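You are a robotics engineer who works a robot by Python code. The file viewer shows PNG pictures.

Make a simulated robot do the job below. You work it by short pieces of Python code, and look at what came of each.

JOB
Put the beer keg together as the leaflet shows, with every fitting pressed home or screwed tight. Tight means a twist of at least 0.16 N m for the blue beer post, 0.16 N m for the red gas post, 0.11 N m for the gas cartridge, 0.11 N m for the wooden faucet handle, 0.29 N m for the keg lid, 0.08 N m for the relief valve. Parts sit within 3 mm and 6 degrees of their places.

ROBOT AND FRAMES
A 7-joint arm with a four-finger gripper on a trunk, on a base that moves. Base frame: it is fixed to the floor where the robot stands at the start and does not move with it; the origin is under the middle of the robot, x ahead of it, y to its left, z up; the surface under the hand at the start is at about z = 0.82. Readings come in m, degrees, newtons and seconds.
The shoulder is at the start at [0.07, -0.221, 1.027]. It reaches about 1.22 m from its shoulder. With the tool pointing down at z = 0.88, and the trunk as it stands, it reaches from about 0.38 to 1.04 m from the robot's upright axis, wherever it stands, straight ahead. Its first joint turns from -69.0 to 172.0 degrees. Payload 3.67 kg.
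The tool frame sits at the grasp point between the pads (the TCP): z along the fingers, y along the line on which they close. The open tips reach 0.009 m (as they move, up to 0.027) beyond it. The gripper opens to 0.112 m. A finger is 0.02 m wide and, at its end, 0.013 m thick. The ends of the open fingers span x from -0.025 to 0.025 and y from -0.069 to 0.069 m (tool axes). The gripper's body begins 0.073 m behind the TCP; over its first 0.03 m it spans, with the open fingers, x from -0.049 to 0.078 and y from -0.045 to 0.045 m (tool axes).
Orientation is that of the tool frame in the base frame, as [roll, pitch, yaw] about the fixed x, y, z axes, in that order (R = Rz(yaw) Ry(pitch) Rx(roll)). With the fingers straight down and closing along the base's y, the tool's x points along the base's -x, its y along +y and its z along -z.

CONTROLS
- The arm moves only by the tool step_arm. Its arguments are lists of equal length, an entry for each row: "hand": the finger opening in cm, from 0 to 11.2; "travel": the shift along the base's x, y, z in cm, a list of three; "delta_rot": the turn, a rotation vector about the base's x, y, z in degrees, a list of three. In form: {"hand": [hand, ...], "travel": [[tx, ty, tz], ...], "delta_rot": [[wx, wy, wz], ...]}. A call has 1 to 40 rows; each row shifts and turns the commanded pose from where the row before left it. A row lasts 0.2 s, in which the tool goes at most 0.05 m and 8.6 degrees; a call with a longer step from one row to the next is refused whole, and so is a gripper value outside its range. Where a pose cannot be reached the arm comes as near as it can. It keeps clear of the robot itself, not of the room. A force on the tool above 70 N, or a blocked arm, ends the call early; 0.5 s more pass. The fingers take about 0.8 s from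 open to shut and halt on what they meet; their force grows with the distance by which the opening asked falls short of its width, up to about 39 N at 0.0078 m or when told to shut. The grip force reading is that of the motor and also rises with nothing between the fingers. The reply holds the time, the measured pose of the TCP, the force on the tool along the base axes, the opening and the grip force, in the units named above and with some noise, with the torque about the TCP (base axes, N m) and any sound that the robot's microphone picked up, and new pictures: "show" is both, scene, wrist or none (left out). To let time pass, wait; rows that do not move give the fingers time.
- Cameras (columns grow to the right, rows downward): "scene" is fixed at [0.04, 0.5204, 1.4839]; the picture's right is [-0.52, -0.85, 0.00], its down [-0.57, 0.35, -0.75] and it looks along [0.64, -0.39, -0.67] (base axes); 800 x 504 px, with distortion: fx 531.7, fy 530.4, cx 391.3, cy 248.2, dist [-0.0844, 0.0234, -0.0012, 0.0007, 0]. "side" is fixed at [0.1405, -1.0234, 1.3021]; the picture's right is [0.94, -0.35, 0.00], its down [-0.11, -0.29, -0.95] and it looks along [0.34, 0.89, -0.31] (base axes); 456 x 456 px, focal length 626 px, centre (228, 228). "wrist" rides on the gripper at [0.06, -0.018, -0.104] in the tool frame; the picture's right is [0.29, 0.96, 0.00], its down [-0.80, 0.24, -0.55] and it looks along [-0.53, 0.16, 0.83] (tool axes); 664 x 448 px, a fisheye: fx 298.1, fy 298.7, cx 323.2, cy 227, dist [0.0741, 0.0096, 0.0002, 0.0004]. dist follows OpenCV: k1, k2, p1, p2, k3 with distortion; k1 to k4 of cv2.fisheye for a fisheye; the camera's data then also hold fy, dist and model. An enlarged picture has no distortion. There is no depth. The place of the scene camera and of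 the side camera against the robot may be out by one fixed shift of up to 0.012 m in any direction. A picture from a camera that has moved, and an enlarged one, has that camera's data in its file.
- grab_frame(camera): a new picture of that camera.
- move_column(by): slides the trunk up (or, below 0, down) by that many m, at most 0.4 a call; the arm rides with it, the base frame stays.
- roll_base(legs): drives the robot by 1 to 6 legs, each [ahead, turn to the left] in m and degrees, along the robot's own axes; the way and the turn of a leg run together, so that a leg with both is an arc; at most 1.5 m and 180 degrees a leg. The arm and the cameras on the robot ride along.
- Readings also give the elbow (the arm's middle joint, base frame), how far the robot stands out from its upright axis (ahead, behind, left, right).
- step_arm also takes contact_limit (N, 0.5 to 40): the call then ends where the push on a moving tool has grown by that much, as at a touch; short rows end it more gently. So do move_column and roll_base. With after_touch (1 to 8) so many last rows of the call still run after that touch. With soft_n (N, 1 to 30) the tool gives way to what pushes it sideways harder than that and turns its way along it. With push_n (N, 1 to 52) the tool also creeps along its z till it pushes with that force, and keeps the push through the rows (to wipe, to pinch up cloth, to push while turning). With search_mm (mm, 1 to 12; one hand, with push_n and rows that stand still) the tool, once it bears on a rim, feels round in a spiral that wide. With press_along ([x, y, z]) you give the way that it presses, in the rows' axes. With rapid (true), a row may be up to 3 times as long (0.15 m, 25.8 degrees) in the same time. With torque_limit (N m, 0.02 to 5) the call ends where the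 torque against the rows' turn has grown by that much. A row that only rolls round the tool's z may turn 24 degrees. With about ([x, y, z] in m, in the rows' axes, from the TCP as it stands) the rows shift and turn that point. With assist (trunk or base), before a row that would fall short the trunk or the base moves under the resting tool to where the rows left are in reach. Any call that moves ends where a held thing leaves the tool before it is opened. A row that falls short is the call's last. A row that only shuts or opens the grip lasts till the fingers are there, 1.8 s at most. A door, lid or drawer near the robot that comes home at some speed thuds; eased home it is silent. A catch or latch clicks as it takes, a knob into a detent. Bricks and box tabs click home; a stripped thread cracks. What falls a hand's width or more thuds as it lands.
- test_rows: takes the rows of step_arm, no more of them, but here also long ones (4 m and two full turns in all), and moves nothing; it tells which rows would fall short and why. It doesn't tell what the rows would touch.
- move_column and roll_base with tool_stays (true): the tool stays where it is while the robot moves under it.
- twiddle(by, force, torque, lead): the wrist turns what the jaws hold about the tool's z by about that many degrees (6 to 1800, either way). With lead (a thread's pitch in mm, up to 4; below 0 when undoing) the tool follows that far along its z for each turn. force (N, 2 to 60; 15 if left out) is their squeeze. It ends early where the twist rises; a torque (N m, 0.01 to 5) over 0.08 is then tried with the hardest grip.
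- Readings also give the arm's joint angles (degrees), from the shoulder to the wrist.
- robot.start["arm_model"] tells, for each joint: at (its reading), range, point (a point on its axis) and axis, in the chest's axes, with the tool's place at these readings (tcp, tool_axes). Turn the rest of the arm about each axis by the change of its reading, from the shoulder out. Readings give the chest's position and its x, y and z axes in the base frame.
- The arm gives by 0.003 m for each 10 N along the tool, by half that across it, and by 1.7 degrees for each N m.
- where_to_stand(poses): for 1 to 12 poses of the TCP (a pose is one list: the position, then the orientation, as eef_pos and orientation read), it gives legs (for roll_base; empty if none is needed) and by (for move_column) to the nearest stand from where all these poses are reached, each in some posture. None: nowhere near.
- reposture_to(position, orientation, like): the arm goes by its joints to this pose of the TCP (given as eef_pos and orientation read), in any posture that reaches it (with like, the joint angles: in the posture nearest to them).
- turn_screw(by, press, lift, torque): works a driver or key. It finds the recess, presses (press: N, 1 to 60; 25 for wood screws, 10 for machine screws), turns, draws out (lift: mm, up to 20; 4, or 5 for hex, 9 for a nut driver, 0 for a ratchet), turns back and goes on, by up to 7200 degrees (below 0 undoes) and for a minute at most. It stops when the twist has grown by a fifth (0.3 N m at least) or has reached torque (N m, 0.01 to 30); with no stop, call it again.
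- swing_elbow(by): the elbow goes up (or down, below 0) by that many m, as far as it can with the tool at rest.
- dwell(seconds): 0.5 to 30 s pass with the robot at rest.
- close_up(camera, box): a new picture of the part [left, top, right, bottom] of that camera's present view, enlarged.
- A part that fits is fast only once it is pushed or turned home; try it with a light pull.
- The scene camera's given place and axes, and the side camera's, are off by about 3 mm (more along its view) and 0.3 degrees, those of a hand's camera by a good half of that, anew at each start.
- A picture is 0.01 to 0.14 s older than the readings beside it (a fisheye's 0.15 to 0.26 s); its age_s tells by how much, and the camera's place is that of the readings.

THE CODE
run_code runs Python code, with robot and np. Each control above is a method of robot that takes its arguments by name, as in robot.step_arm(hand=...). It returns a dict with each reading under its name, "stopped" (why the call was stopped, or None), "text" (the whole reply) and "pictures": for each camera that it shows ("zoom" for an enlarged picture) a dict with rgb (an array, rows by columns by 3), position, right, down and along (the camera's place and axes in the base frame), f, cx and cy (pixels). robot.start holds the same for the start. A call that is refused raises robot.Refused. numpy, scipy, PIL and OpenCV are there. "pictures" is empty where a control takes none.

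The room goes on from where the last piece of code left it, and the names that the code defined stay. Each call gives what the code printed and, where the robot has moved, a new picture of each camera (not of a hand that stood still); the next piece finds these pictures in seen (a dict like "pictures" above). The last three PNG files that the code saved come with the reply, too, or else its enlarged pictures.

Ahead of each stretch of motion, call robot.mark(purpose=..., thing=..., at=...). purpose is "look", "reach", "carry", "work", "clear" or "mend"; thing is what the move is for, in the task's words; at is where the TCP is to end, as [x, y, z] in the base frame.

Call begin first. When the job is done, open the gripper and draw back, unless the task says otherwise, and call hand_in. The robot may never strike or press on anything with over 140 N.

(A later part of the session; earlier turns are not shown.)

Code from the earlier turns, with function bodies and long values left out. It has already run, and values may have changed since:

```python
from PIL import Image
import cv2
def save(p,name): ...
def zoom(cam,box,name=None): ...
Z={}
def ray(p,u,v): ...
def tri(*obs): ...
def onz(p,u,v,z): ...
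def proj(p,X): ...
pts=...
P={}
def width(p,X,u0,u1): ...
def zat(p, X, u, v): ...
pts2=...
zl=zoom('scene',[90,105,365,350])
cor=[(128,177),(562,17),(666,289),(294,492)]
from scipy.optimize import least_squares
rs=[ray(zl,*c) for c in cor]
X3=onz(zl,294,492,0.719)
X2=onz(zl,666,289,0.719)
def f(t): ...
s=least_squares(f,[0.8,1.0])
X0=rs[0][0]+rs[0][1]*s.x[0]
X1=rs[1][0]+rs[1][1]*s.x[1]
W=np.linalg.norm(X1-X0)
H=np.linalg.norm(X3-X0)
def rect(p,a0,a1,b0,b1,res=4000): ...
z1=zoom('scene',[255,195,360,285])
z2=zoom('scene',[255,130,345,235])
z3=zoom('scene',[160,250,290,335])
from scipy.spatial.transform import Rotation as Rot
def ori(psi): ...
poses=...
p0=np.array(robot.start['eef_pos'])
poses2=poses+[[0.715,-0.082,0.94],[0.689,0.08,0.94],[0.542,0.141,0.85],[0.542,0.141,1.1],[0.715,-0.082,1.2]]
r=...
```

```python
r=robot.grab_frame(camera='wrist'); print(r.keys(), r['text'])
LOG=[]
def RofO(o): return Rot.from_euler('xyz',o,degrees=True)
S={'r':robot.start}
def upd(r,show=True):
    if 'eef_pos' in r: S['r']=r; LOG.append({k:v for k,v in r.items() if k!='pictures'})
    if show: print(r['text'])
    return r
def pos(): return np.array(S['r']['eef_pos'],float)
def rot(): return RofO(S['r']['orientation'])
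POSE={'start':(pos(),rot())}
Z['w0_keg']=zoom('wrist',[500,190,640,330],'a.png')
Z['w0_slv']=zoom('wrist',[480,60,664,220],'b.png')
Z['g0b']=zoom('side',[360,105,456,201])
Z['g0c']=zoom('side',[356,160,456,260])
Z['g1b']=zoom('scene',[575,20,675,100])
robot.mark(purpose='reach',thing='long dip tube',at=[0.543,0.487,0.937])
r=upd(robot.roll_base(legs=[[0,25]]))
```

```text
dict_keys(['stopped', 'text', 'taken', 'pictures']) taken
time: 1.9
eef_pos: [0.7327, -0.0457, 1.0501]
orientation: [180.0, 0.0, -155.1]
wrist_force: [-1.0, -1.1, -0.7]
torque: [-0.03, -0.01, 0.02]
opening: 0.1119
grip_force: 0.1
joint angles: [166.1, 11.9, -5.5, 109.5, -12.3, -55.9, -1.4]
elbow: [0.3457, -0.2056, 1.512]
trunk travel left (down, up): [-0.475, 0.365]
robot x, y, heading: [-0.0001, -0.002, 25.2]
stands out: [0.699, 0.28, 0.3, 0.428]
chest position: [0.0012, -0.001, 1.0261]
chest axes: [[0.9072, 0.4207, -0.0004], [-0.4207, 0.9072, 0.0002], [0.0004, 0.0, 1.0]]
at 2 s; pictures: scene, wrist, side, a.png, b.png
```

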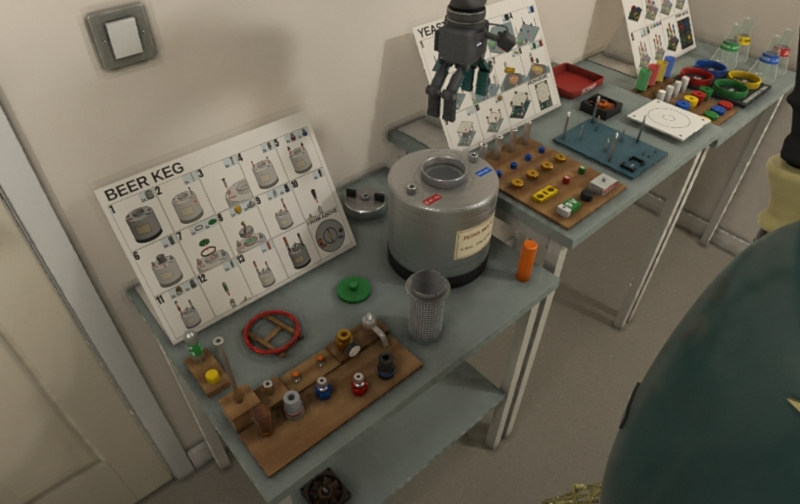

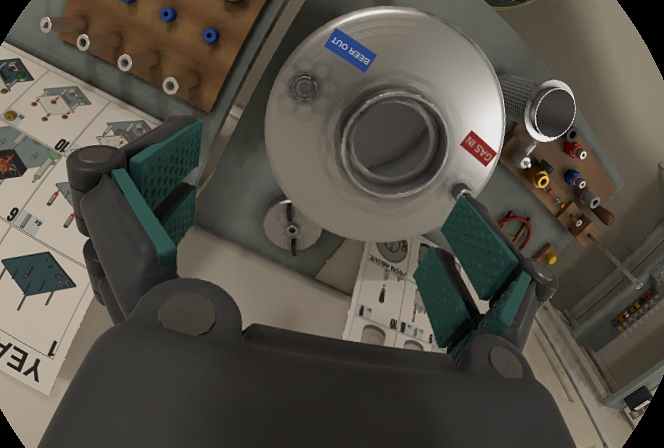

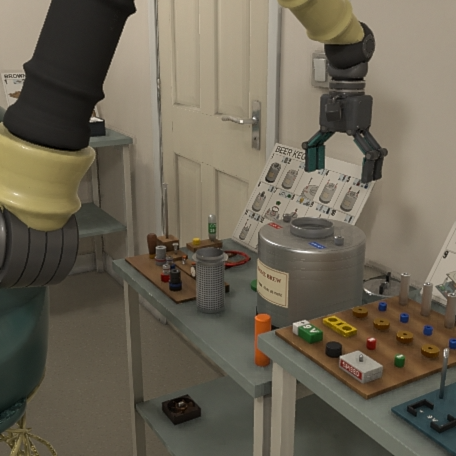

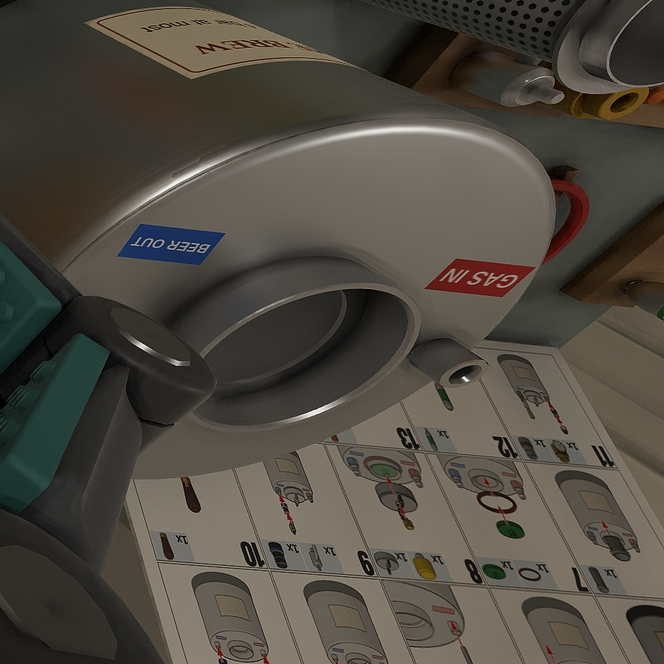

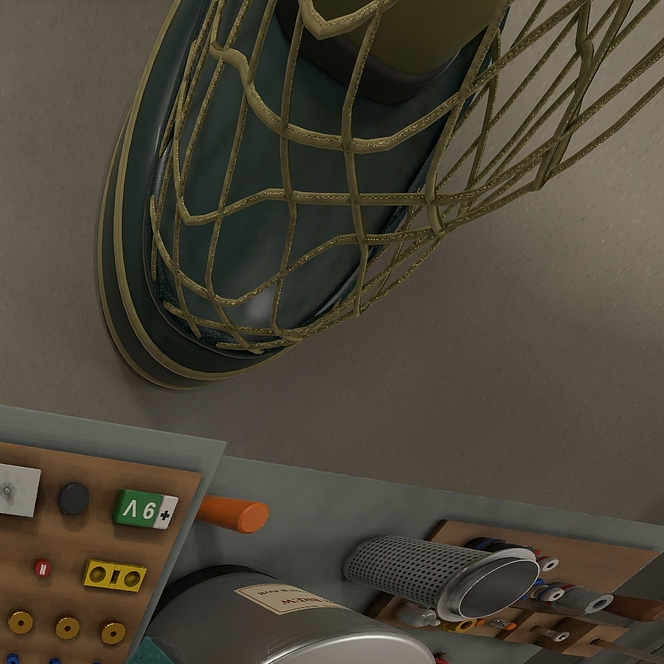

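```python
POSE['p1']=(pos(),rot())
Z['w1_beer']=zoom('wrist',[270,20,390,120],'a.png')
Z['w1_gas']=zoom('wrist',[330,70,520,210],'b.png')
Z['w1_lid']=zoom('wrist',[250,185,335,270],'c.png')
for k in ['w1_beer','w1_gas','w1_lid']: print({a:b for a,b in Z[k].items() if a!='rgb'})
print(proj(Z['w1_beer'],P['beerport']),proj(Z['w1_gas'],[P['gasport'],P['neck']]),proj(Z['w1_lid'],P['lidboss']))
```

```text
{'position': array([ 0.687 , -0.0871,  1.1527]), 'right': array([-0.6649,  0.7469,  0.0007]), 'down': array([0.6221, 0.5534, 0.5538]), 'along': array([ 0.4133,  0.3687, -0.8326]), 'f': 1427.7, 'cx': 293.3, 'cy': 1169.7, 'age_s': 0.213}
{'position': array([ 0.687 , -0.0871,  1.1527]), 'right': array([-0.6649,  0.7469,  0.0007]), 'down': array([0.6221, 0.5534, 0.5538]), 'along': array([ 0.4133,  0.3687, -0.8326]), 'f': 844.5, 'cx': -19.4, 'cy': 627.8, 'age_s': 0.213}
{'position': array([ 0.687 , -0.0871,  1.1527]), 'right': array([-0.6649,  0.7469,  0.0007]), 'down': array([0.6221, 0.5534, 0.5538]), 'along': array([ 0.4133,  0.3687, -0.8326]), 'f': 2286.5, 'cx': 573.0, 'cy': 327.8, 'age_s': 0.213}
[[185.895  434.3798]] [[404.08   529.7463]
 [191.1151 384.0982]] [[320.738  339.7305]]
at 2 s; pictures: a.png, b.png, c.png
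```

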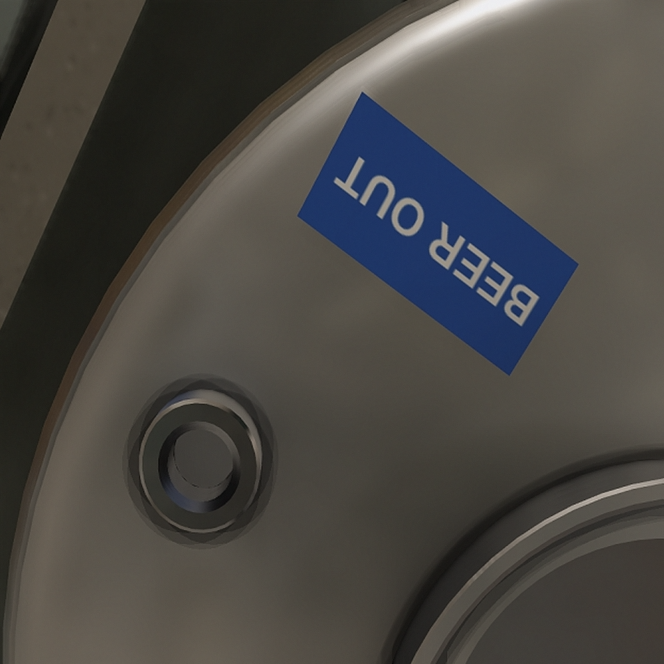

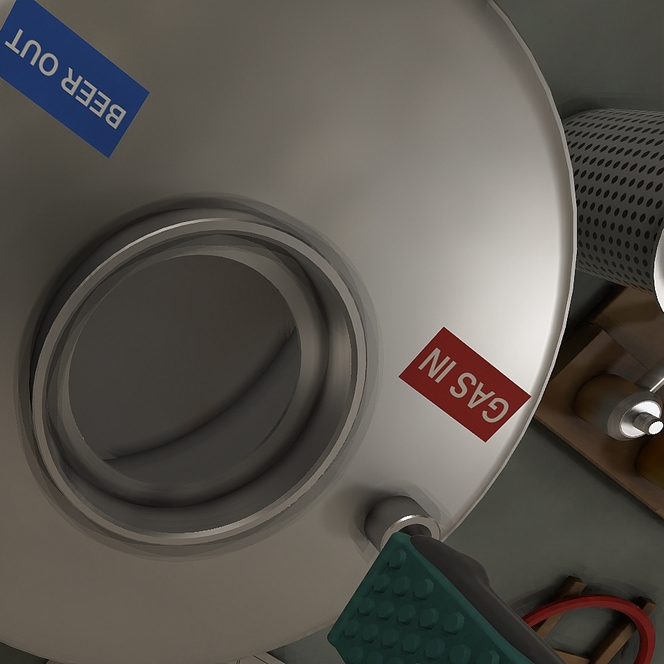

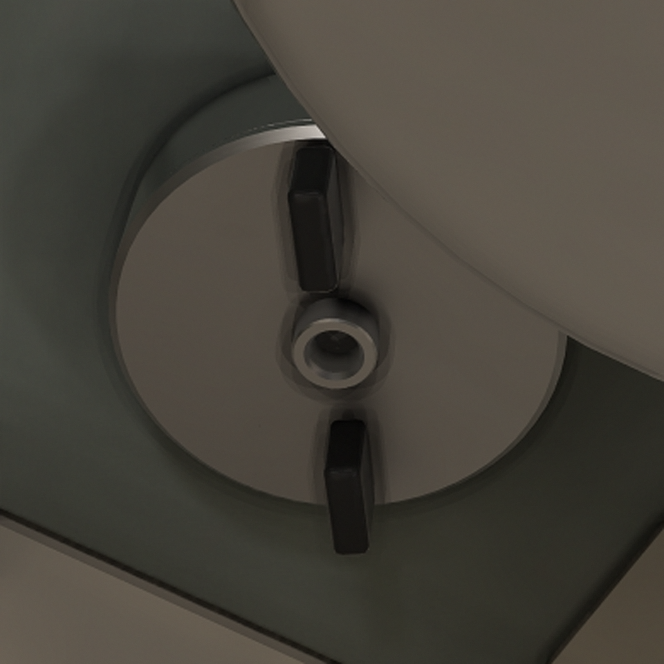

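```python
Z['g2s']=zoom('side',[298,95,393,190],'a.png')
Z['g2c']=zoom('scene',[410,20,530,125],'b.png')
Z['w1_f']=zoom('wrist',[130,100,530,370],'c.png')
```

```text
at 2 s; pictures: a.png, b.png, c.png
```

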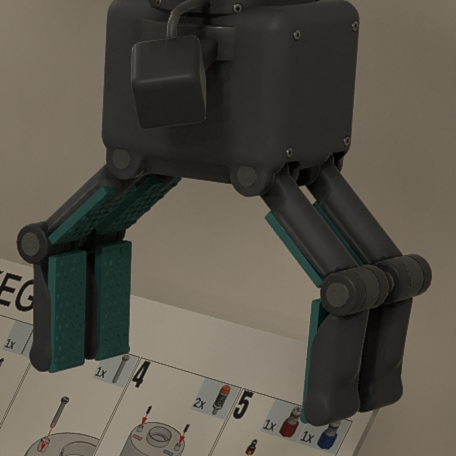

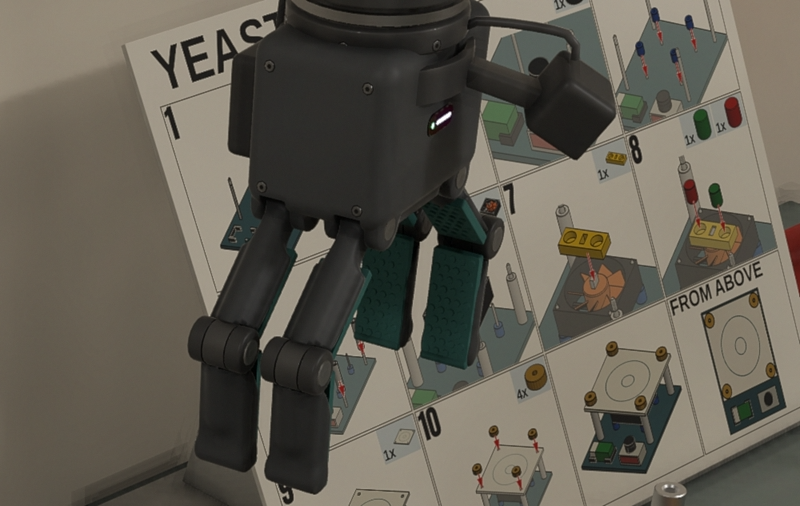

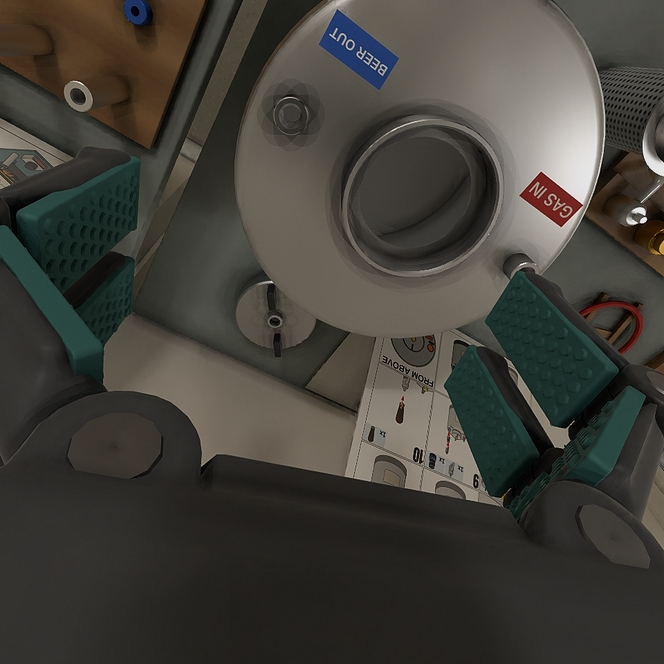

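```python
def quad(p,color,near,rad=200):
    im=p['rgb'].astype(float); R_,G_,B_=im[...,0],im[...,1],im[...,2]
    sc=(B_-R_)/(B_+R_+20) if color=='b' else (R_-G_)/(R_+G_+20)
    m=(sc>(0.17 if color=='b' else 0.22)).astype('uint8')
    m=cv2.morphologyEx(m,cv2.MORPH_CLOSE,np.ones((3,3),'uint8'))
    cs,_=cv2.findContours(m,cv2.RETR_EXTERNAL,cv2.CHAIN_APPROX_NONE)
    cs=[c for c in cs if cv2.contourArea(c)>300 and np.linalg.norm(c[:,0].mean(0)-near)<rad]
    c=min(cs,key=lambda c:np.linalg.norm(c[:,0].mean(0)-near))
    h=cv2.convexHull(c)
    for e in np.arange(1,30,.5):
        a=cv2.approxPolyDP(h,e,True)
        if len(a)<=4: break
    a=a[:,0].astype(float); pts=c[:,0].astype(float); L=[]; cen=a.mean(0)
    for i in range(4):
        A,B=a[i],a[(i+1)%4]; t=(B-A)/np.linalg.norm(B-A); n=np.array([-t[1],t[0]])
        s=(pts-A)@t/np.linalg.norm(B-A); q=pts[(s>.1)&(s<.9)&(abs((pts-A)@n)<2.5)]
        m0=q.mean(0); t=np.linalg.svd(q-m0)[2][0]; n=np.array([-t[1],t[0]])
        if n@(m0-cen)<0:n=-n
        L.append((n,n@m0+0.45))
    return np.array([np.linalg.solve([L[i-1][0],L[i][0]],[L[i-1][1],L[i][1]]) for i in range(4)])
OBS=[] # name, cam, pic, uv, sigma_px, posekey
def camof(k):
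    p=Z[k]; 
    if np.allclose(p['position'],[0.04,0.5204,1.4839],atol=1e-3): return 'scene'
    if np.allclose(p['position'],[0.1405,-1.0234,1.3021],atol=1e-3): return 'side'
    return 'wrist'
def add(name,k,u,v,s=1.5,pose=None): OBS.append((name,camof(k),k,np.array([u,v],float),s,pose))
ex=np.array([np.cos(np.radians(9.2)),np.sin(np.radians(9.2)),0]); ey=np.array([-ex[1],ex[0],0])
def addquad(col,k,near,s=1.0):
    q=quad(Z[k],col,np.array(near)); X=np.array([onz(Z[k],*c,0.918) for c in q]); c=X.mean(0)
    for uv,x in zip(q,X):
        add(col+('F' if (x-c)@ex<0 else 'B')+('L' if (x-c)@ey>0 else 'R'),k,*uv,s)
    print(col,k,c,q.round(1).tolist())
addquad('b','p2',(642,180)); addquad('r','p2',(355,335))
addquad('b','skeg',(280,287),1.5)
addquad('b','w1_beer',(437,232)); addquad('r','w1_gas',(465,384))
addquad('b','w0_keg',(170,245)); addquad('r','w0_keg',(480,278))
for k,o in list(pts.items())+list(pts2.items()):
    if k in('neck',): continue
    for (p,u,v) in o:
        kk=[a for a in Z if Z[a] is p][0]; add(k,kk,u,v,2.0 if k not in('cart','handle','yellow','pop1','pop2','basket','sleeve') else 3.5)
add('beerport','w1_beer',199,467.5,1.5); add('lidboss','w1_lid',334.5,353,2); add('gasport','w0_keg',465,373.5,1.5)
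add('sleeve','w0_slv',254,516,2)
# gripper points: name starts with g:
G=[('g0','start',{'piv+':(130,98),'piv-':(233,138),'kn+':(60,177),'kn-':(304,286),'sl+-':(280,110),'sl--':(383,100),'pad+o':(69,323),'pad+i':(118,320),'pad-i':(141,314),'pad-o':(190,309)}),
('g1','start',{'su-+':(279,42),'su++':(362,72),'sl-+':(249,157),'sl++':(328,188),'piv+':(358,214),'piv-':(459,185),'kn+':(256,333),'kn-':(497,260)}),
('g2s','p1',{'piv+':(121,160),'piv-':(247,177),'kn+':(31,243),'kn-':(337,294),'su+-':(297,35),'su--':(355,26),'sl+-':(290,152),'sl--':(347,141),'pad+o':(52,371),'pad-o':(129,356)}),
('g2c','p1',{'su-+':(270,66),'su++':(368,89),'sl-+':(262,187),'sl++':(357,211),'kn+':(323,373),'kn-':(497,232)}),
('w1_f','p1',{'piv-':(114,447),'piv+':(617,537)})]
for k,ps,d in G:
    for n,uv in d.items(): add('g:'+n,k,*uv,2.0,ps)
def gpt(n,g):
    sg={'+':1,'-':-1}
    if n.startswith('piv'): return np.array([g[0],sg[n[3]]*g[1],g[2]])
    if n.startswith('kn'): return np.array([g[3],sg[n[2]]*g[4],g[5]])
    if n.startswith('su'): return np.array([sg[n[2]]*g[6],sg[n[3]]*g[7],g[8]])
    if n.startswith('sl'): return np.array([sg[n[2]]*g[6],sg[n[3]]*g[7],g[9]])
    if n.startswith('pad'): return np.array([sg[n[3]]*(g[10] if n[4]=='o' else g[11]),0.056,0.0085])
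g0=np.array([0.033,0.025,-0.08,0.033,0.064,-0.04,0.024,0.038,-0.14,-0.09,0.0247,0.0047])
CORR={'scene':np.zeros(6),'side':np.zeros(6),'wrist':np.zeros(6)}
def fixcam(p,c):
    A=np.stack([p['right'],p['down'],p['along']],1); U,_,Vt=np.linalg.svd(A); A=U@Vt
    q=dict(p); q['position']=np.array(p['position'])+A@c[:3]
    B=A@Rot.from_rotvec(c[3:]).as_matrix(); q['right'],q['down'],q['along']=B.T
    return q
def cam(p):
    if isinstance(p,str): p=Z[p]
    if np.allclose(p['position'],[0.04,0.5204,1.4839],atol=1e-3): return fixcam(p,CORR['scene'])
    if np.allclose(p['position'],[0.1405,-1.0234,1.3021],atol=1e-3): return fixcam(p,CORR['side'])
    return fixcam(p,CORR['wrist'])
def BA(verbose=True):
    names=sorted({o[0] for o in OBS if not o[0].startswith('g:')})
    names=[n for n in names if len({tuple(np.round(Z[o[2]]['position'],3)) for o in OBS if o[0]==n})>1]
    pk=sorted({o[5] for o in OBS if o[5]})
    wk=sorted({tuple(np.round(Z[o[2]]['position'],4)) for o in OBS if o[1]=='wrist' and not o[5]})
    X0=np.array([tri(*[(Z[o[2]],*o[3]) for o in OBS if o[0]==n])[0] for n in names])
    ng=len(g0)
    def unpack(x):
        i=18+ng; a=i+3*len(pk); b=a+6*len(wk)
        return {'scene':x[:6],'side':x[6:12],'wrist':x[12:18]},x[18:i],x[i:a].reshape(-1,3),x[a:b].reshape(-1,6),x[b:].reshape(-1,3)
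    def res(x,det=False):
        C,g,dp,dw,X=unpack(x); out=[];info=[];cache={}
        for n,c,k,uv,s,ps in OBS:
            if k not in cache:
                cc=C[c]
                key=tuple(np.round(Z[k]['position'],4))
                if c=='wrist' and not ps: cc=cc+dw[wk.index(key)]
                cache[k]=fixcam(Z[k],cc)
            if ps: Xw=POSE[ps][0]+dp[pk.index(ps)]+POSE[ps][1].apply(gpt(n[2:],g))
            elif n in names: Xw=X[names.index(n)]
            else: continue
            e=proj(cache[k],Xw)[0]-uv; out+=list(e/s); info.append((n,k,e))
        if det: return info
        for c in('scene','side'): out+=list(C[c][:3]/0.007)+list(C[c][3:]/np.radians(0.3))
        out+=list(C['wrist'][:3]/0.0017)+list(C['wrist'][3:]/np.radians(0.2))
        out+=list((g-g0)/0.02)+list(dp.ravel()/0.0006)+list(dw[:,:3].ravel()/0.0004)+list(dw[:,3:].ravel()/np.radians(0.05))
        return np.array(out)
    x0=np.r_[CORR['scene'],CORR['side'],CORR['wrist'],g0,np.zeros(3*len(pk)+6*len(wk)),X0.ravel()]
    s=least_squares(res,x0,x_scale=0.001,loss='soft_l1',f_scale=2)
    C,g,dp,dw,X=unpack(s.x); CORR.update({k:v.copy() for k,v in C.items()}); S['g']=g
    cov=np.linalg.inv(s.jac.T@s.jac); sd=unpack(np.sqrt(np.diag(cov)))
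    for n,x,e in zip(names,X,sd[4]):
        P[n]=x
        if verbose: print(n,x,(e*1000).round(1))
    for c in C: print(c,(C[c][:3]*1000).round(1),np.degrees(C[c][3:]).round(2))
    print('g',g,'dp',(dp*1000).round(1).tolist(),'dw',(dw[:,:3]*1000).round(1).tolist(),'cost',s.cost,len(s.fun))
    print([(n,k,e.round(1).tolist()) for n,k,e in res(s.x,True) if np.linalg.norm(e)>3.5])
BA()
```

```text
b p2 [ 0.6769 -0.0764  0.918 ] [[694.4, 169.6], [624.0, 208.2], [589.3, 188.3], [659.6, 150.4]]
r p2 [0.6545 0.0587 0.918 ] [[413.2, 324.2], [332.0, 368.8], [297.2, 345.7], [378.5, 301.6]]
b skeg [ 0.6721 -0.0754  0.918 ] [[225.5, 275.1], [264.6, 266.6], [333.7, 298.9], [294.9, 307.5]]
b w1_beer [ 0.6753 -0.0705  0.918 ] [[361.7, 91.1], [578.4, 263.7], [508.8, 375.5], [296.6, 215.6]]
r w1_gas [0.6524 0.0642 0.918 ] [[443.2, 326.3], [530.6, 396.0], [484.9, 441.8], [397.9, 376.3]]
b w0_keg [ 0.6754 -0.0708  0.918 ] [[116.4, 255.6], [139.8, 223.4], [225.0, 232.9], [199.6, 264.7]]
r w0_keg [0.6524 0.0645 0.918 ] [[423.5, 288.4], [455.7, 258.0], [535.5, 266.9], [502.1, 296.7]]
bBL [ 0.6782 -0.0537  0.9196] [0.7 0.7 0.7]
bBR [ 0.6842 -0.0892  0.9195] [0.7 0.7 0.7]
bFL [ 0.6625 -0.0564  0.9196] [0.7 0.7 0.7]
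bFR [ 0.6685 -0.0919  0.9195] [0.7 0.6 0.7]
basket [0.5387 0.1432 0.8488] [1.3 1.5 1.5]
beerport [ 0.7152 -0.08    0.9333] [0.7 0.7 0.8]
black [0.4917 0.2533 0.7725] [1.3 1.4 1.6]
blue [0.5088 0.3623 0.7661] [1.5 1.6 1.8]
boardcorner [0.4767 0.1885 0.7246] [1.4 1.4 1.6]
cart [0.6731 0.5191 0.8109] [2.9 2.3 3.1]
gasport [0.6876 0.0825 0.9331] [0.8 0.9 0.8]
gray [0.5021 0.4172 0.773 ] [1.6 1.7 1.9]
handle [0.4906 0.4682 0.7922] [2.  2.  2.4]
lidboss [0.9216 0.0534 0.7552] [1.4 1.1 1.5]
long [0.5381 0.4888 0.9188] [1.8 1.7 2. ]
pop1 [0.5546 0.3903 0.7496] [1.9 2.  2.3]
pop2 [0.5628 0.3404 0.7495] [1.9 1.9 2.2]
rBL [0.6555 0.0808 0.9194] [0.7 0.8 0.8]
rBR [0.6616 0.0452 0.9195] [0.7 0.8 0.8]
rFL [0.6398 0.0782 0.9194] [0.7 0.8 0.8]
rFR [0.6458 0.0426 0.9195] [0.7 0.8 0.8]
red [0.4858 0.3085 0.7658] [1.4 1.5 1.7]
short [0.5463 0.4395 0.7683] [1.6 1.7 1.9]
sleeve [ 0.5514 -0.1072  0.8104] [1.3 1.4 1.5]
yellow [0.6241 0.5105 0.7498] [2.3 2.3 2.6]
scene [ 2.3 -0.6 -3.3] [-0.18 -0.14 -0.24]
side [ -0.1  -0.9 -13.4] [ 0.09 -0.09 -0.04]
wrist [-0.1 -1.7 -2.2] [-0.01 -0.1   0.03]
g [ 0.0253  0.0287 -0.0777  0.0249  0.0695 -0.0405  0.0191  0.0423 -0.1298 -0.0879  0.025   0.0048] dp [[0.3, 0.3, 0.0], [-0.2, 0.1, -0.2]] dw [[0.1, 0.1, 0.1], [-0.0, -0.2, -0.4]] cost 21.460437445843315 260
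[('g:kn+', 'g0', [-2.6, 2.6]), ('g:pad-o', 'g2s', [-0.3, -4.2]), ('g:kn-', 'g2c', [-0.5, 5.0])]
at 2 s; pictures: none, as the robot has not moved
```

```python
R0=Rot.from_matrix(np.diag([-1.,1,-1]))
def Rpsi(psi): return Rot.from_euler('z',psi,degrees=True)*R0
def psi_now():
    m=(rot()*R0.inv()).as_matrix(); return np.degrees(np.arctan2(m[1,0],m[0,0]))
def tilt_now():
    z=rot().apply([0,0,1]); return np.degrees(z[:2])
S['hand']=11.2
def curve(pts,rad=0.05):
    pts=[np.array(p,float) for p in pts]; out=[pts[0]]
    for i in range(1,len(pts)-1):
        a,b,c=pts[i-1],pts[i],pts[i+1]; r=rad[i-1] if hasattr(rad,'__len__') else rad
        la,lc=np.linalg.norm(a-b),np.linalg.norm(c-b)
        if la<1e-6 or lc<1e-6: out.append(b); continue
        A=b+(a-b)/la*min(r,la*(0.95 if i==1 else 0.5)); C=b+(c-b)/lc*min(r,lc*(0.95 if i==len(pts)-2 else 0.5))
        for t in np.linspace(0,1,20): out.append((1-t)**2*A+2*t*(1-t)*b+t*t*C)
    out.append(pts[-1]); return np.array(out)
def plan(pts,R1=None,hand=None,v=0.042,acc=0.012,rad=0.05,rwin=(0,1),hwin=(0,0.8),dpsi=None,start=None,Rs=None,wmax=8.0,v0=None,v1=None):
    p0=pos() if start is None else np.array(start); Rs=rot() if Rs is None else Rs
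    c=curve([p0]+list(pts),rad); s=np.r_[0,np.cumsum(np.linalg.norm(np.diff(c,axis=0),axis=1))]; L=s[-1]
    if R1 is None: R1=Rs
    if dpsi is None:
        rv=(R1*Rs.inv()).as_rotvec(degrees=True); Rof=lambda t:Rot.from_rotvec(rv*t,degrees=True)*Rs; ang=np.linalg.norm(rv)
    else:
        rest=((Rot.from_euler('z',-dpsi,degrees=True)*R1)*Rs.inv()).as_rotvec(degrees=True)
        Rof=lambda t:Rot.from_euler('z',dpsi*t,degrees=True)*Rot.from_rotvec(rest*t,degrees=True)*Rs; ang=abs(dpsi)+np.linalg.norm(rest)
    v0=acc*0.6 if v0 is None else v0; v1=acc*0.4 if v1 is None else v1
    ss=np.linspace(0,max(L,1e-6),600)
    vv=np.minimum(v,np.minimum(np.sqrt(v0**2+2*acc*ss*(ss>0)),np.sqrt(v1**2+2*acc*np.maximum(L-ss,0))))
    if ang>0.01:
        inw=(ss>=rwin[0]*L)&(ss<=rwin[1]*L); vv[inw]=np.minimum(vv[inw],wmax*0.97/ang*(rwin[1]-rwin[0])*max(L,1e-6))
    tt=np.r_[0,np.cumsum(np.diff(ss)/vv[1:])]; n=max(1,int(np.ceil(tt[-1])))
    sk=np.interp(np.linspace(0,tt[-1],n+1),tt,ss)
    Pk=np.stack([np.interp(sk,s,c[:,i]) for i in range(3)],1); f=sk/max(L,1e-6)
    fr=np.clip((f-rwin[0])/(rwin[1]-rwin[0]),0,1); Rk=[Rof(t) for t in fr]
    h0=S['hand']; h1=h0 if hand is None else hand
    H=[];cur=h0
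    for x in f[1:]:
        w=h0+(h1-h0)*np.clip((x-hwin[0])/(hwin[1]-hwin[0]),0,1)
        if abs(h1-w)<0.4: w=h1
        if abs(w-cur)>=0.35 or w==h1: cur=w
        H.append(round(float(cur),3))
    return dict(hand=H,travel=(np.diff(Pk,axis=0)*100).round(4).tolist(),delta_rot=[(Rk[i+1]*Rk[i].inv()).as_rotvec(degrees=True).round(4).tolist() for i in range(n)])
def brief(r):
    print('t',r['time'],'pos',np.array(r['eef_pos']),'psi %.1f'%psi_now(),'tilt',tilt_now().round(2),'F',r['wrist_force'],'T',r['torque'],'open',r['opening'],'grip',r['grip_force'],'J',r['joint angles'],'STOP' if r['stopped'] else '',r['stopped'] or '')
    keys=('time','eef_pos','orientation','wrist_force','torque','opening','grip_force','joint angles','elbow','trunk','robot x','stands out','chest')
    for l in r['text'].split('\n'):
        if not l.startswith(keys): print('   >',l)
def run(rows,**kw):
    n=len(rows['hand'])
    for i in range(0,n,40):
        part={k:v[i:i+40] for k,v in rows.items()}
        r=upd(robot.step_arm(**part,**kw),False); S['hand']=part['hand'][-1]
        if r['stopped']: break
    brief(r); return r
def go(pts,R1=None,hand=None,test=True,kw={},**k):
    rows=plan(pts,R1,hand,**k)
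    if test and len(rows['hand'])<=40:
        t=robot.test_rows(**rows)['text']
        if 'every row' not in t: print('NOT RUN',t); raise RuntimeError(t)
    r=run(rows,**kw); print('   rows',len(rows['hand']),'err mm',((pos()-np.array(pts[-1]))*1000).round(1)); return r
def around(camname,X,half,name=None,key=None):
    # zoom round a world point; half = half width in metres
    p=robot.grab_frame(camera=camname)['pictures'][camname]; q=cam(p)
    uv=proj(q,X)[0]; d=np.linalg.norm(np.array(X)-q['position']); h=max(half/d*p['f'],6)
    H,W=p['rgb'].shape[:2]; hv=h*(H/W if camname=='scene' else 1)
    b=[max(0,uv[0]-h),max(0,uv[1]-hv),min(W,uv[0]+h),min(H,uv[1]+hv)]
    z=zoom(camname,[int(round(x)) for x in b],name)
    if key: Z[key]=z
    return z
PSI=9.6
tgt=P['long']+[0,0,0.027+0.02]
robot.mark(purpose='reach',thing='long dip tube',at=list(P['long']+[0,0,0.022]))
r=go([[0.545,0.465,1.04],tgt],Rpsi(PSI),3.0,rad=0.07)
POSE['p2']=(pos(),rot())
around('side',P['long']+[0,0,0.04],0.07,'a.png','g3s');around('scene',P['long']+[0,0,0.04],0.09,'b.png','g3c');Z['w2']=zoom('wrist',[200,60,470,330],'c.png')
```

```text
t 6.1 pos [0.5385 0.4875 0.9647] psi 9.4 tilt [ 0.11 -0.08] F [1.0, -0.3, 0.6] T [-0.02, 0.03, 0.01] open 0.03 grip 0.1 J [144.0, -13.7, 37.0, 86.6, -13.9, -57.6, 60.5]  
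   > joints allow a turn about the tool's z of: [0.0, -260.0]
   rows 18 err mm [ 0.4 -1.3 -1.1]
at 6 s; pictures: scene, wrist, side, a.png, b.png, c.png
```

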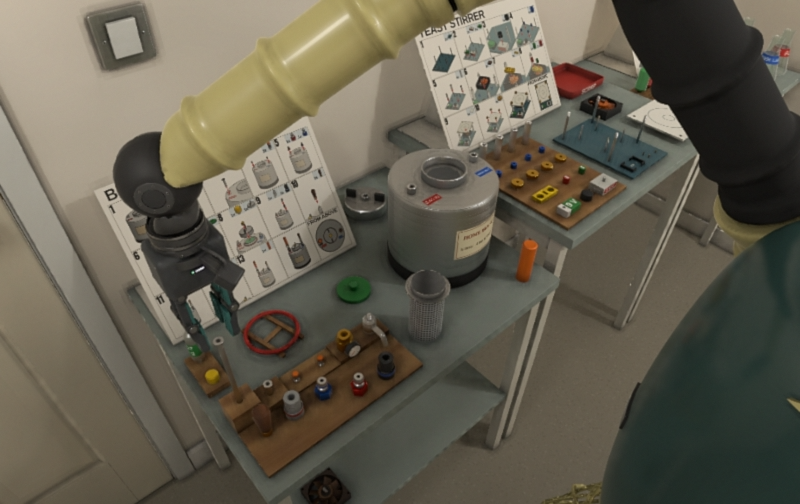

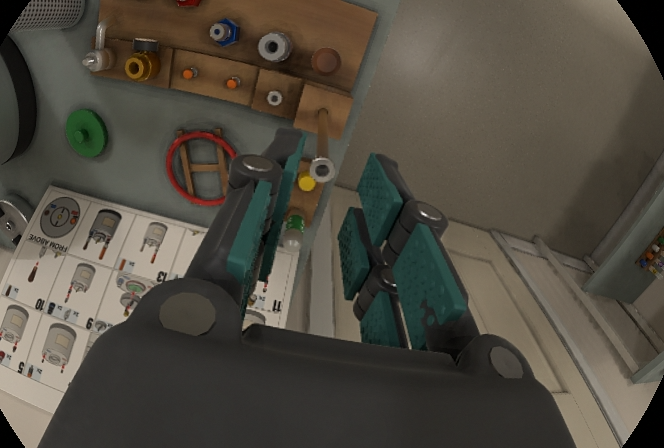

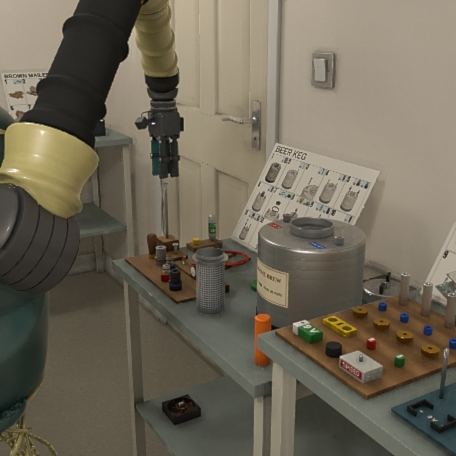

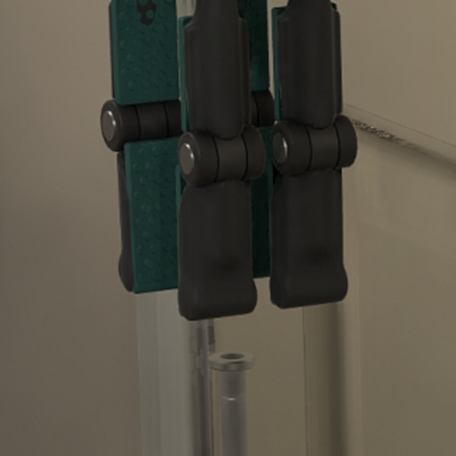

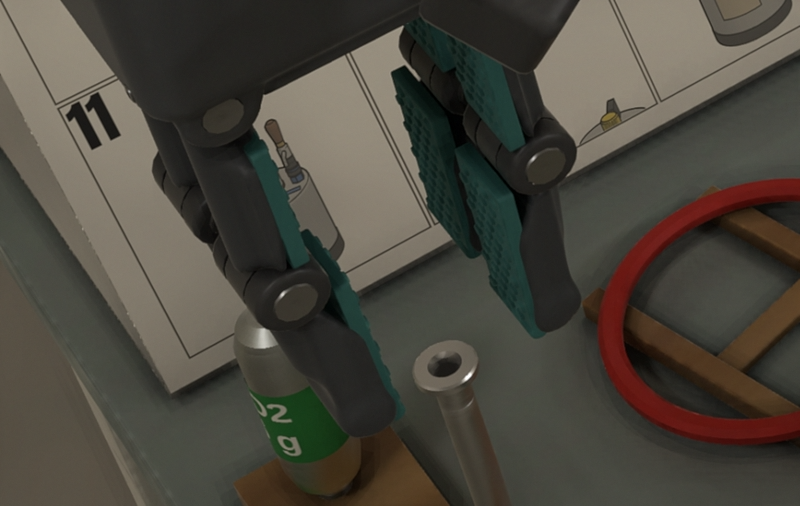

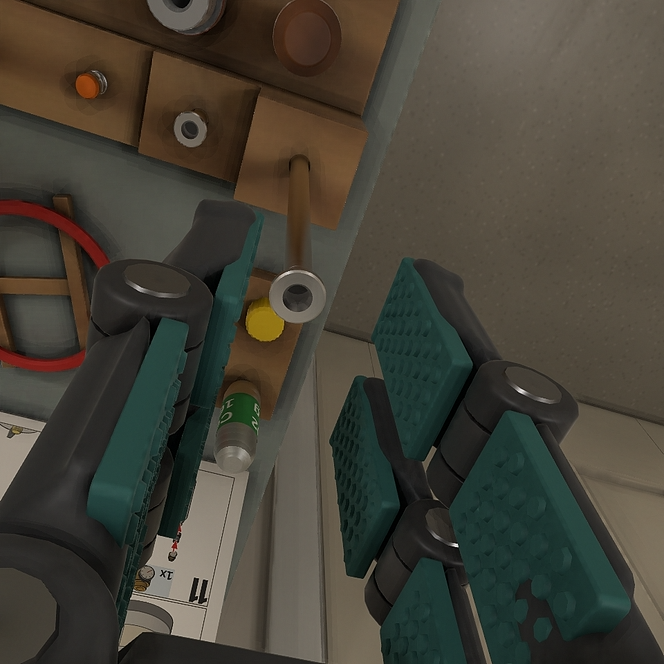

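```python
Z['w2a']=zoom('wrist',[195,10,355,130],'a.png')
Z['w2b']=zoom('wrist',[70,0,215,110],'b.png')
Z['w2c']=zoom('wrist',[55,95,255,215],'c.png')
Z['w2d']=zoom('wrist',[270,145,350,255])
print(proj(cam('w2'),[P['long'],P['short'],P['pop1'],P['handle'],P['yellow'],P['cart']]))
print(proj(cam('g3s'),[P['long']]),proj(cam('g3c'),[P['long']]))
```

```text
[[301.7854 308.5278]
 [192.8384 137.1828]
 [ 89.8431  95.5043]
 [308.695   41.4645]
 [268.1936 328.8927]
 [238.5085 465.8109]]
[[234.7965 357.4715]] [[445.0009 362.6744]]
at 6 s; pictures: a.png, b.png, c.png
```

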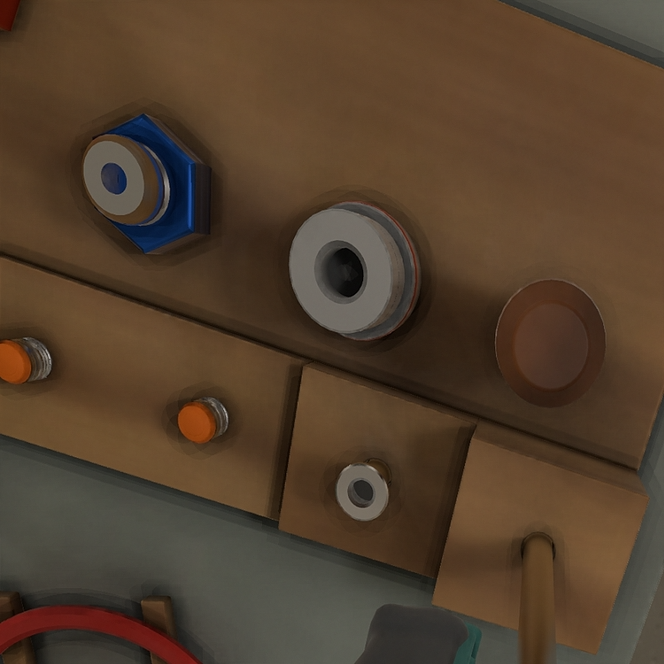

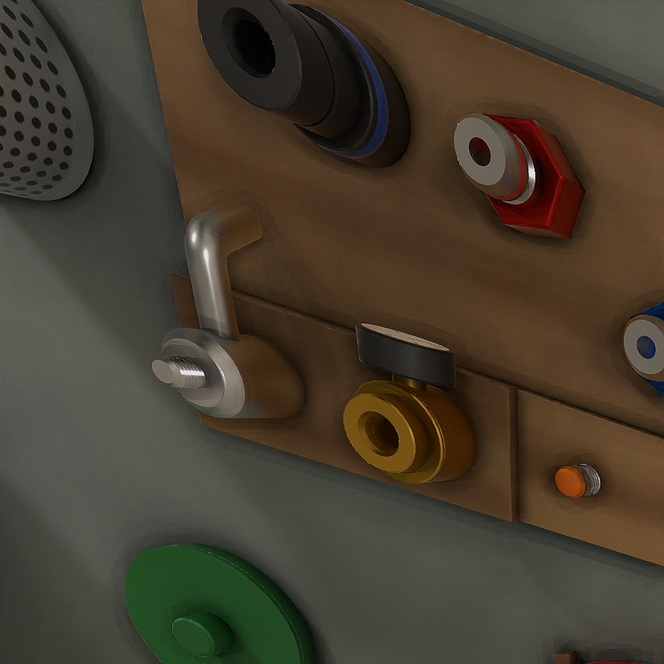

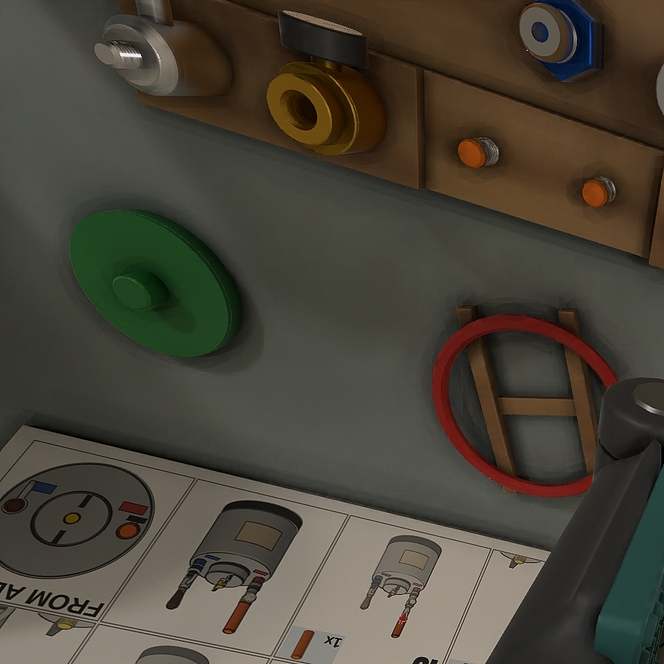

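```python
for n,k,u,v,s in [('long','w2',297,296.5,1.2),('short','w2',190,129.5,1.2),('yellow','w2',264.5,321,2),('cart','w2',233,459,2.5),
 ('short','w2a',362,491.5,1.5),('pop1','w2a',196.5,423,1.5),('gray','w2a',339.5,269.5,1.5),('blue','w2a',113.5,177.5,1.5),('handle','w2a',552,347,3),
 ('red','w2b',479.5,150.5,1.5),('black','w2b',249,41,2.5),('pop2','w2b',569.5,481,1.5),('reg','w2b',378,433,1.5),('fau','w2b',161,371,1.5),
 ('reg','p1',355.5,161,1.5),('fau','p1',461,80,1.5),('reg','bas',114,413,2),('fau','bas',256,303,2),('fau','w1_gas',655.5,425.5,2),('fau','w0_keg',557,97,2),('reg','w0_keg',624,101.5,2),
 ('cap','bas',169,135,2),('cap','w2c',131,293,2),('cap','w2b',192,638,2),
 ('long','g3s',232,358,1.5),('long','g3c',445,364,1.5)]:
    add(n,k,u,v,s)
for k,d in [('g3s',{'k3+':(108,126),'k3-':(186,158),'k3-b':(280,150)}),('g3c',{'k3+':(296,302),'k3-':(546,167),'piv+':(223,117)}),('w2',{'k3-':(157,279),'k3+':(534,384)})]:
    for n,uv in d.items():
        if n!='k3-b': add('g:'+n,k,*uv,2.0,'p2')
_gpt0=gpt
def gpt(n,g):
    if n.startswith('k3'): return np.array([g[3],{'+':1,'-':-1}[n[2]]*(g[4]-0.041),g[12]])
    return _gpt0(n,g)
g0=np.r_[S['g'],-0.022]
BA()
print(pos())
```

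```text
bBL [ 0.6781 -0.0542  0.9198] [0.6 0.5 0.6]
bBR [ 0.6843 -0.0897  0.9197] [0.6 0.5 0.6]
bFL [ 0.6624 -0.057   0.9198] [0.6 0.5 0.6]
bFR [ 0.6685 -0.0924  0.9197] [0.6 0.5 0.6]
basket [0.5386 0.1417 0.8489] [1.2 1.2 1.2]
beerport [ 0.7151 -0.0803  0.9334] [0.6 0.5 0.7]
black [0.4911 0.252  0.7723] [0.9 0.8 1. ]
blue [0.5088 0.3606 0.7657] [0.8 0.7 1.1]
boardcorner [0.4765 0.1868 0.7249] [1.1 1.  1.2]
cap [0.6923 0.206  0.7428] [1.9 1.6 2.3]
cart [0.6732 0.517  0.8096] [2.4 1.2 2.8]
fau [0.5807 0.232  0.7803] [0.8 0.7 0.8]
gasport [0.6871 0.0817 0.9333] [0.7 0.6 0.7]
gray [0.5016 0.4156 0.7726] [0.8 0.6 1.2]
handle [0.492  0.4677 0.7906] [1.  0.8 1.8]
lidboss [0.921  0.0536 0.7551] [1.1 0.8 1.3]
long [0.5377 0.4869 0.918 ] [0.7 0.5 0.9]
pop1 [0.5544 0.3888 0.749 ] [1.  0.7 1.7]
pop2 [0.5623 0.3391 0.749 ] [1.  0.9 1.6]
rBL [0.6549 0.08   0.9197] [0.6 0.5 0.6]
rBR [0.6611 0.0444 0.9198] [0.6 0.5 0.6]
rFL [0.6393 0.0773 0.9196] [0.6 0.5 0.6]
rFR [0.6453 0.0418 0.9197] [0.6 0.5 0.6]
red [0.4854 0.3068 0.7657] [0.8 0.7 1.1]
reg [0.5715 0.2875 0.7707] [0.9 0.7 0.9]
short [0.5463 0.4378 0.7676] [0.9 0.6 1.3]
sleeve [ 0.5516 -0.1082  0.8108] [1.2 1.3 1.3]
yellow [0.6234 0.5082 0.749 ] [1.5 1.1 2.2]
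scene [ 4.6 -2.1 -2. ] [-0.25 -0.21 -0.36]
side [  0.6  -3.7 -11.3] [-0.05 -0.1  -0.  ]
wrist [-0.6 -1.4 -1.2] [-0.1   0.06 -0.18]
g [ 0.0251  0.0283 -0.0777  0.0252  0.0691 -0.0406  0.019   0.042  -0.1296 -0.0878  0.025   0.0048 -0.0222] dp [[0.5, -0.1, -0.2], [-0.8, 0.5, 0.0], [0.2, 0.6, 0.1]] dw [[-0.3, 0.7, 0.3], [-0.0, 0.3, 0.2], [0.1, -0.9, -1.3]] cost 42.4103064157372 336
[('handle', 'p0', [-5.4, -1.4]), ('g:kn+', 'g0', [-2.6, 2.6]), ('g:pad-o', 'g2s', [-0.1, -4.6]), ('g:kn-', 'g2c', [-0.3, 5.4])]
[0.5385 0.4875 0.9647]
at 6 s; pictures: none, as the robot has not moved
```

```python
CAMT=np.array([0.06,-0.018,-0.104])
def camtool(p):
    # tool pose implied by a wrist picture's own camera data
    A=np.stack([p['right'],p['down'],p['along']],1); w=robot.start['pictures']['wrist']
    A0=np.stack([w['right'],w['down'],w['along']],1); At=R0.inv().as_matrix()@A0
    Rm=Rot.from_matrix(A@np.linalg.inv(At)); return np.array(p['position'])-Rm.apply(CAMT),Rm
print(camtool(Z['w2'])[0],camtool(Z['w2'])[1].as_euler('xyz',degrees=True),pos(),S['r']['orientation'])
def intool(p,u,v,zt):
    t,Rm=camtool(p); o,d=ray(cam(p),u,v); o=Rm.inv().apply(o-t); d=Rm.inv().apply(d); return o+d*(zt-o[2])/d[2]
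print(intool(Z['w2'],297,296.5,0.0468))
def tipz(w): return -0.0777+np.sqrt(0.0551**2-(w/2-0.0152)**2)+0.0495
print([round(tipz(w),4) for w in (0,0.01,0.02,0.03,0.05,0.06,0.075,0.09,0.1,0.112)])
def grip(w,n=1): return run(dict(hand=[w]*n,travel=[[0,0,0]]*n,delta_rot=[[0,0,0]]*n))
tgt=np.array([0.5377,0.4868,0.918+0.026-0.0055])
robot.mark(purpose='reach',thing='long dip tube',at=list(tgt))
go([tgt],Rpsi(PSI),2.2,acc=0.006)
grip(0.6)
around('side',P['long']+[0,0,0.0],0.04,'a.png');around('scene',P['long']+[0,0,0.01],0.06,'b.png');Z['w3']=zoom('wrist',[270,130,400,270],'c.png')
```

```text
[0.5377 0.4883 0.9631] [-179.8682    0.0553 -170.5833] [0.5385 0.4875 0.9647] [-179.9, 0.1, -170.6]
[ 0.0005 -0.0013  0.0468]
[np.float64(0.0248), np.float64(0.0259), np.float64(0.0267), np.float64(0.0269), np.float64(0.026), np.float64(0.0249), np.float64(0.0222), np.float64(0.0181), np.float64(0.0145), np.float64(0.0088)]
t 7.3 pos [0.5368 0.4865 0.9394] psi 9.9 tilt [-0.33  0.15] F [-0.6, 0.4, 0.6] T [0.0, -0.02, 0.02] open 0.0218 grip 0.1 J [142.6, -14.1, 36.5, 87.6, -14.0, -55.3, 60.2]  
   > joints allow a turn about the tool's z of: [0.0, -260.0]
   rows 4 err mm [-0.9 -0.3  0.9]
t 8.0 pos [0.5371 0.4865 0.939 ] psi 9.9 tilt [-0.41  0.03] F [-0.1, -0.8, -0.4] T [0.0, -0.01, -0.02] open 0.0085 grip 10.6 J [142.6, -14.1, 36.5, 87.6, -14.0, -55.2, 60.2]  
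   > mean force: [0.06, 0.08, 0.4]
   > joints allow a turn about the tool's z of: [0.0, -260.0]
at 8 s; pictures: scene, wrist, side, a.png, b.png, c.png
```

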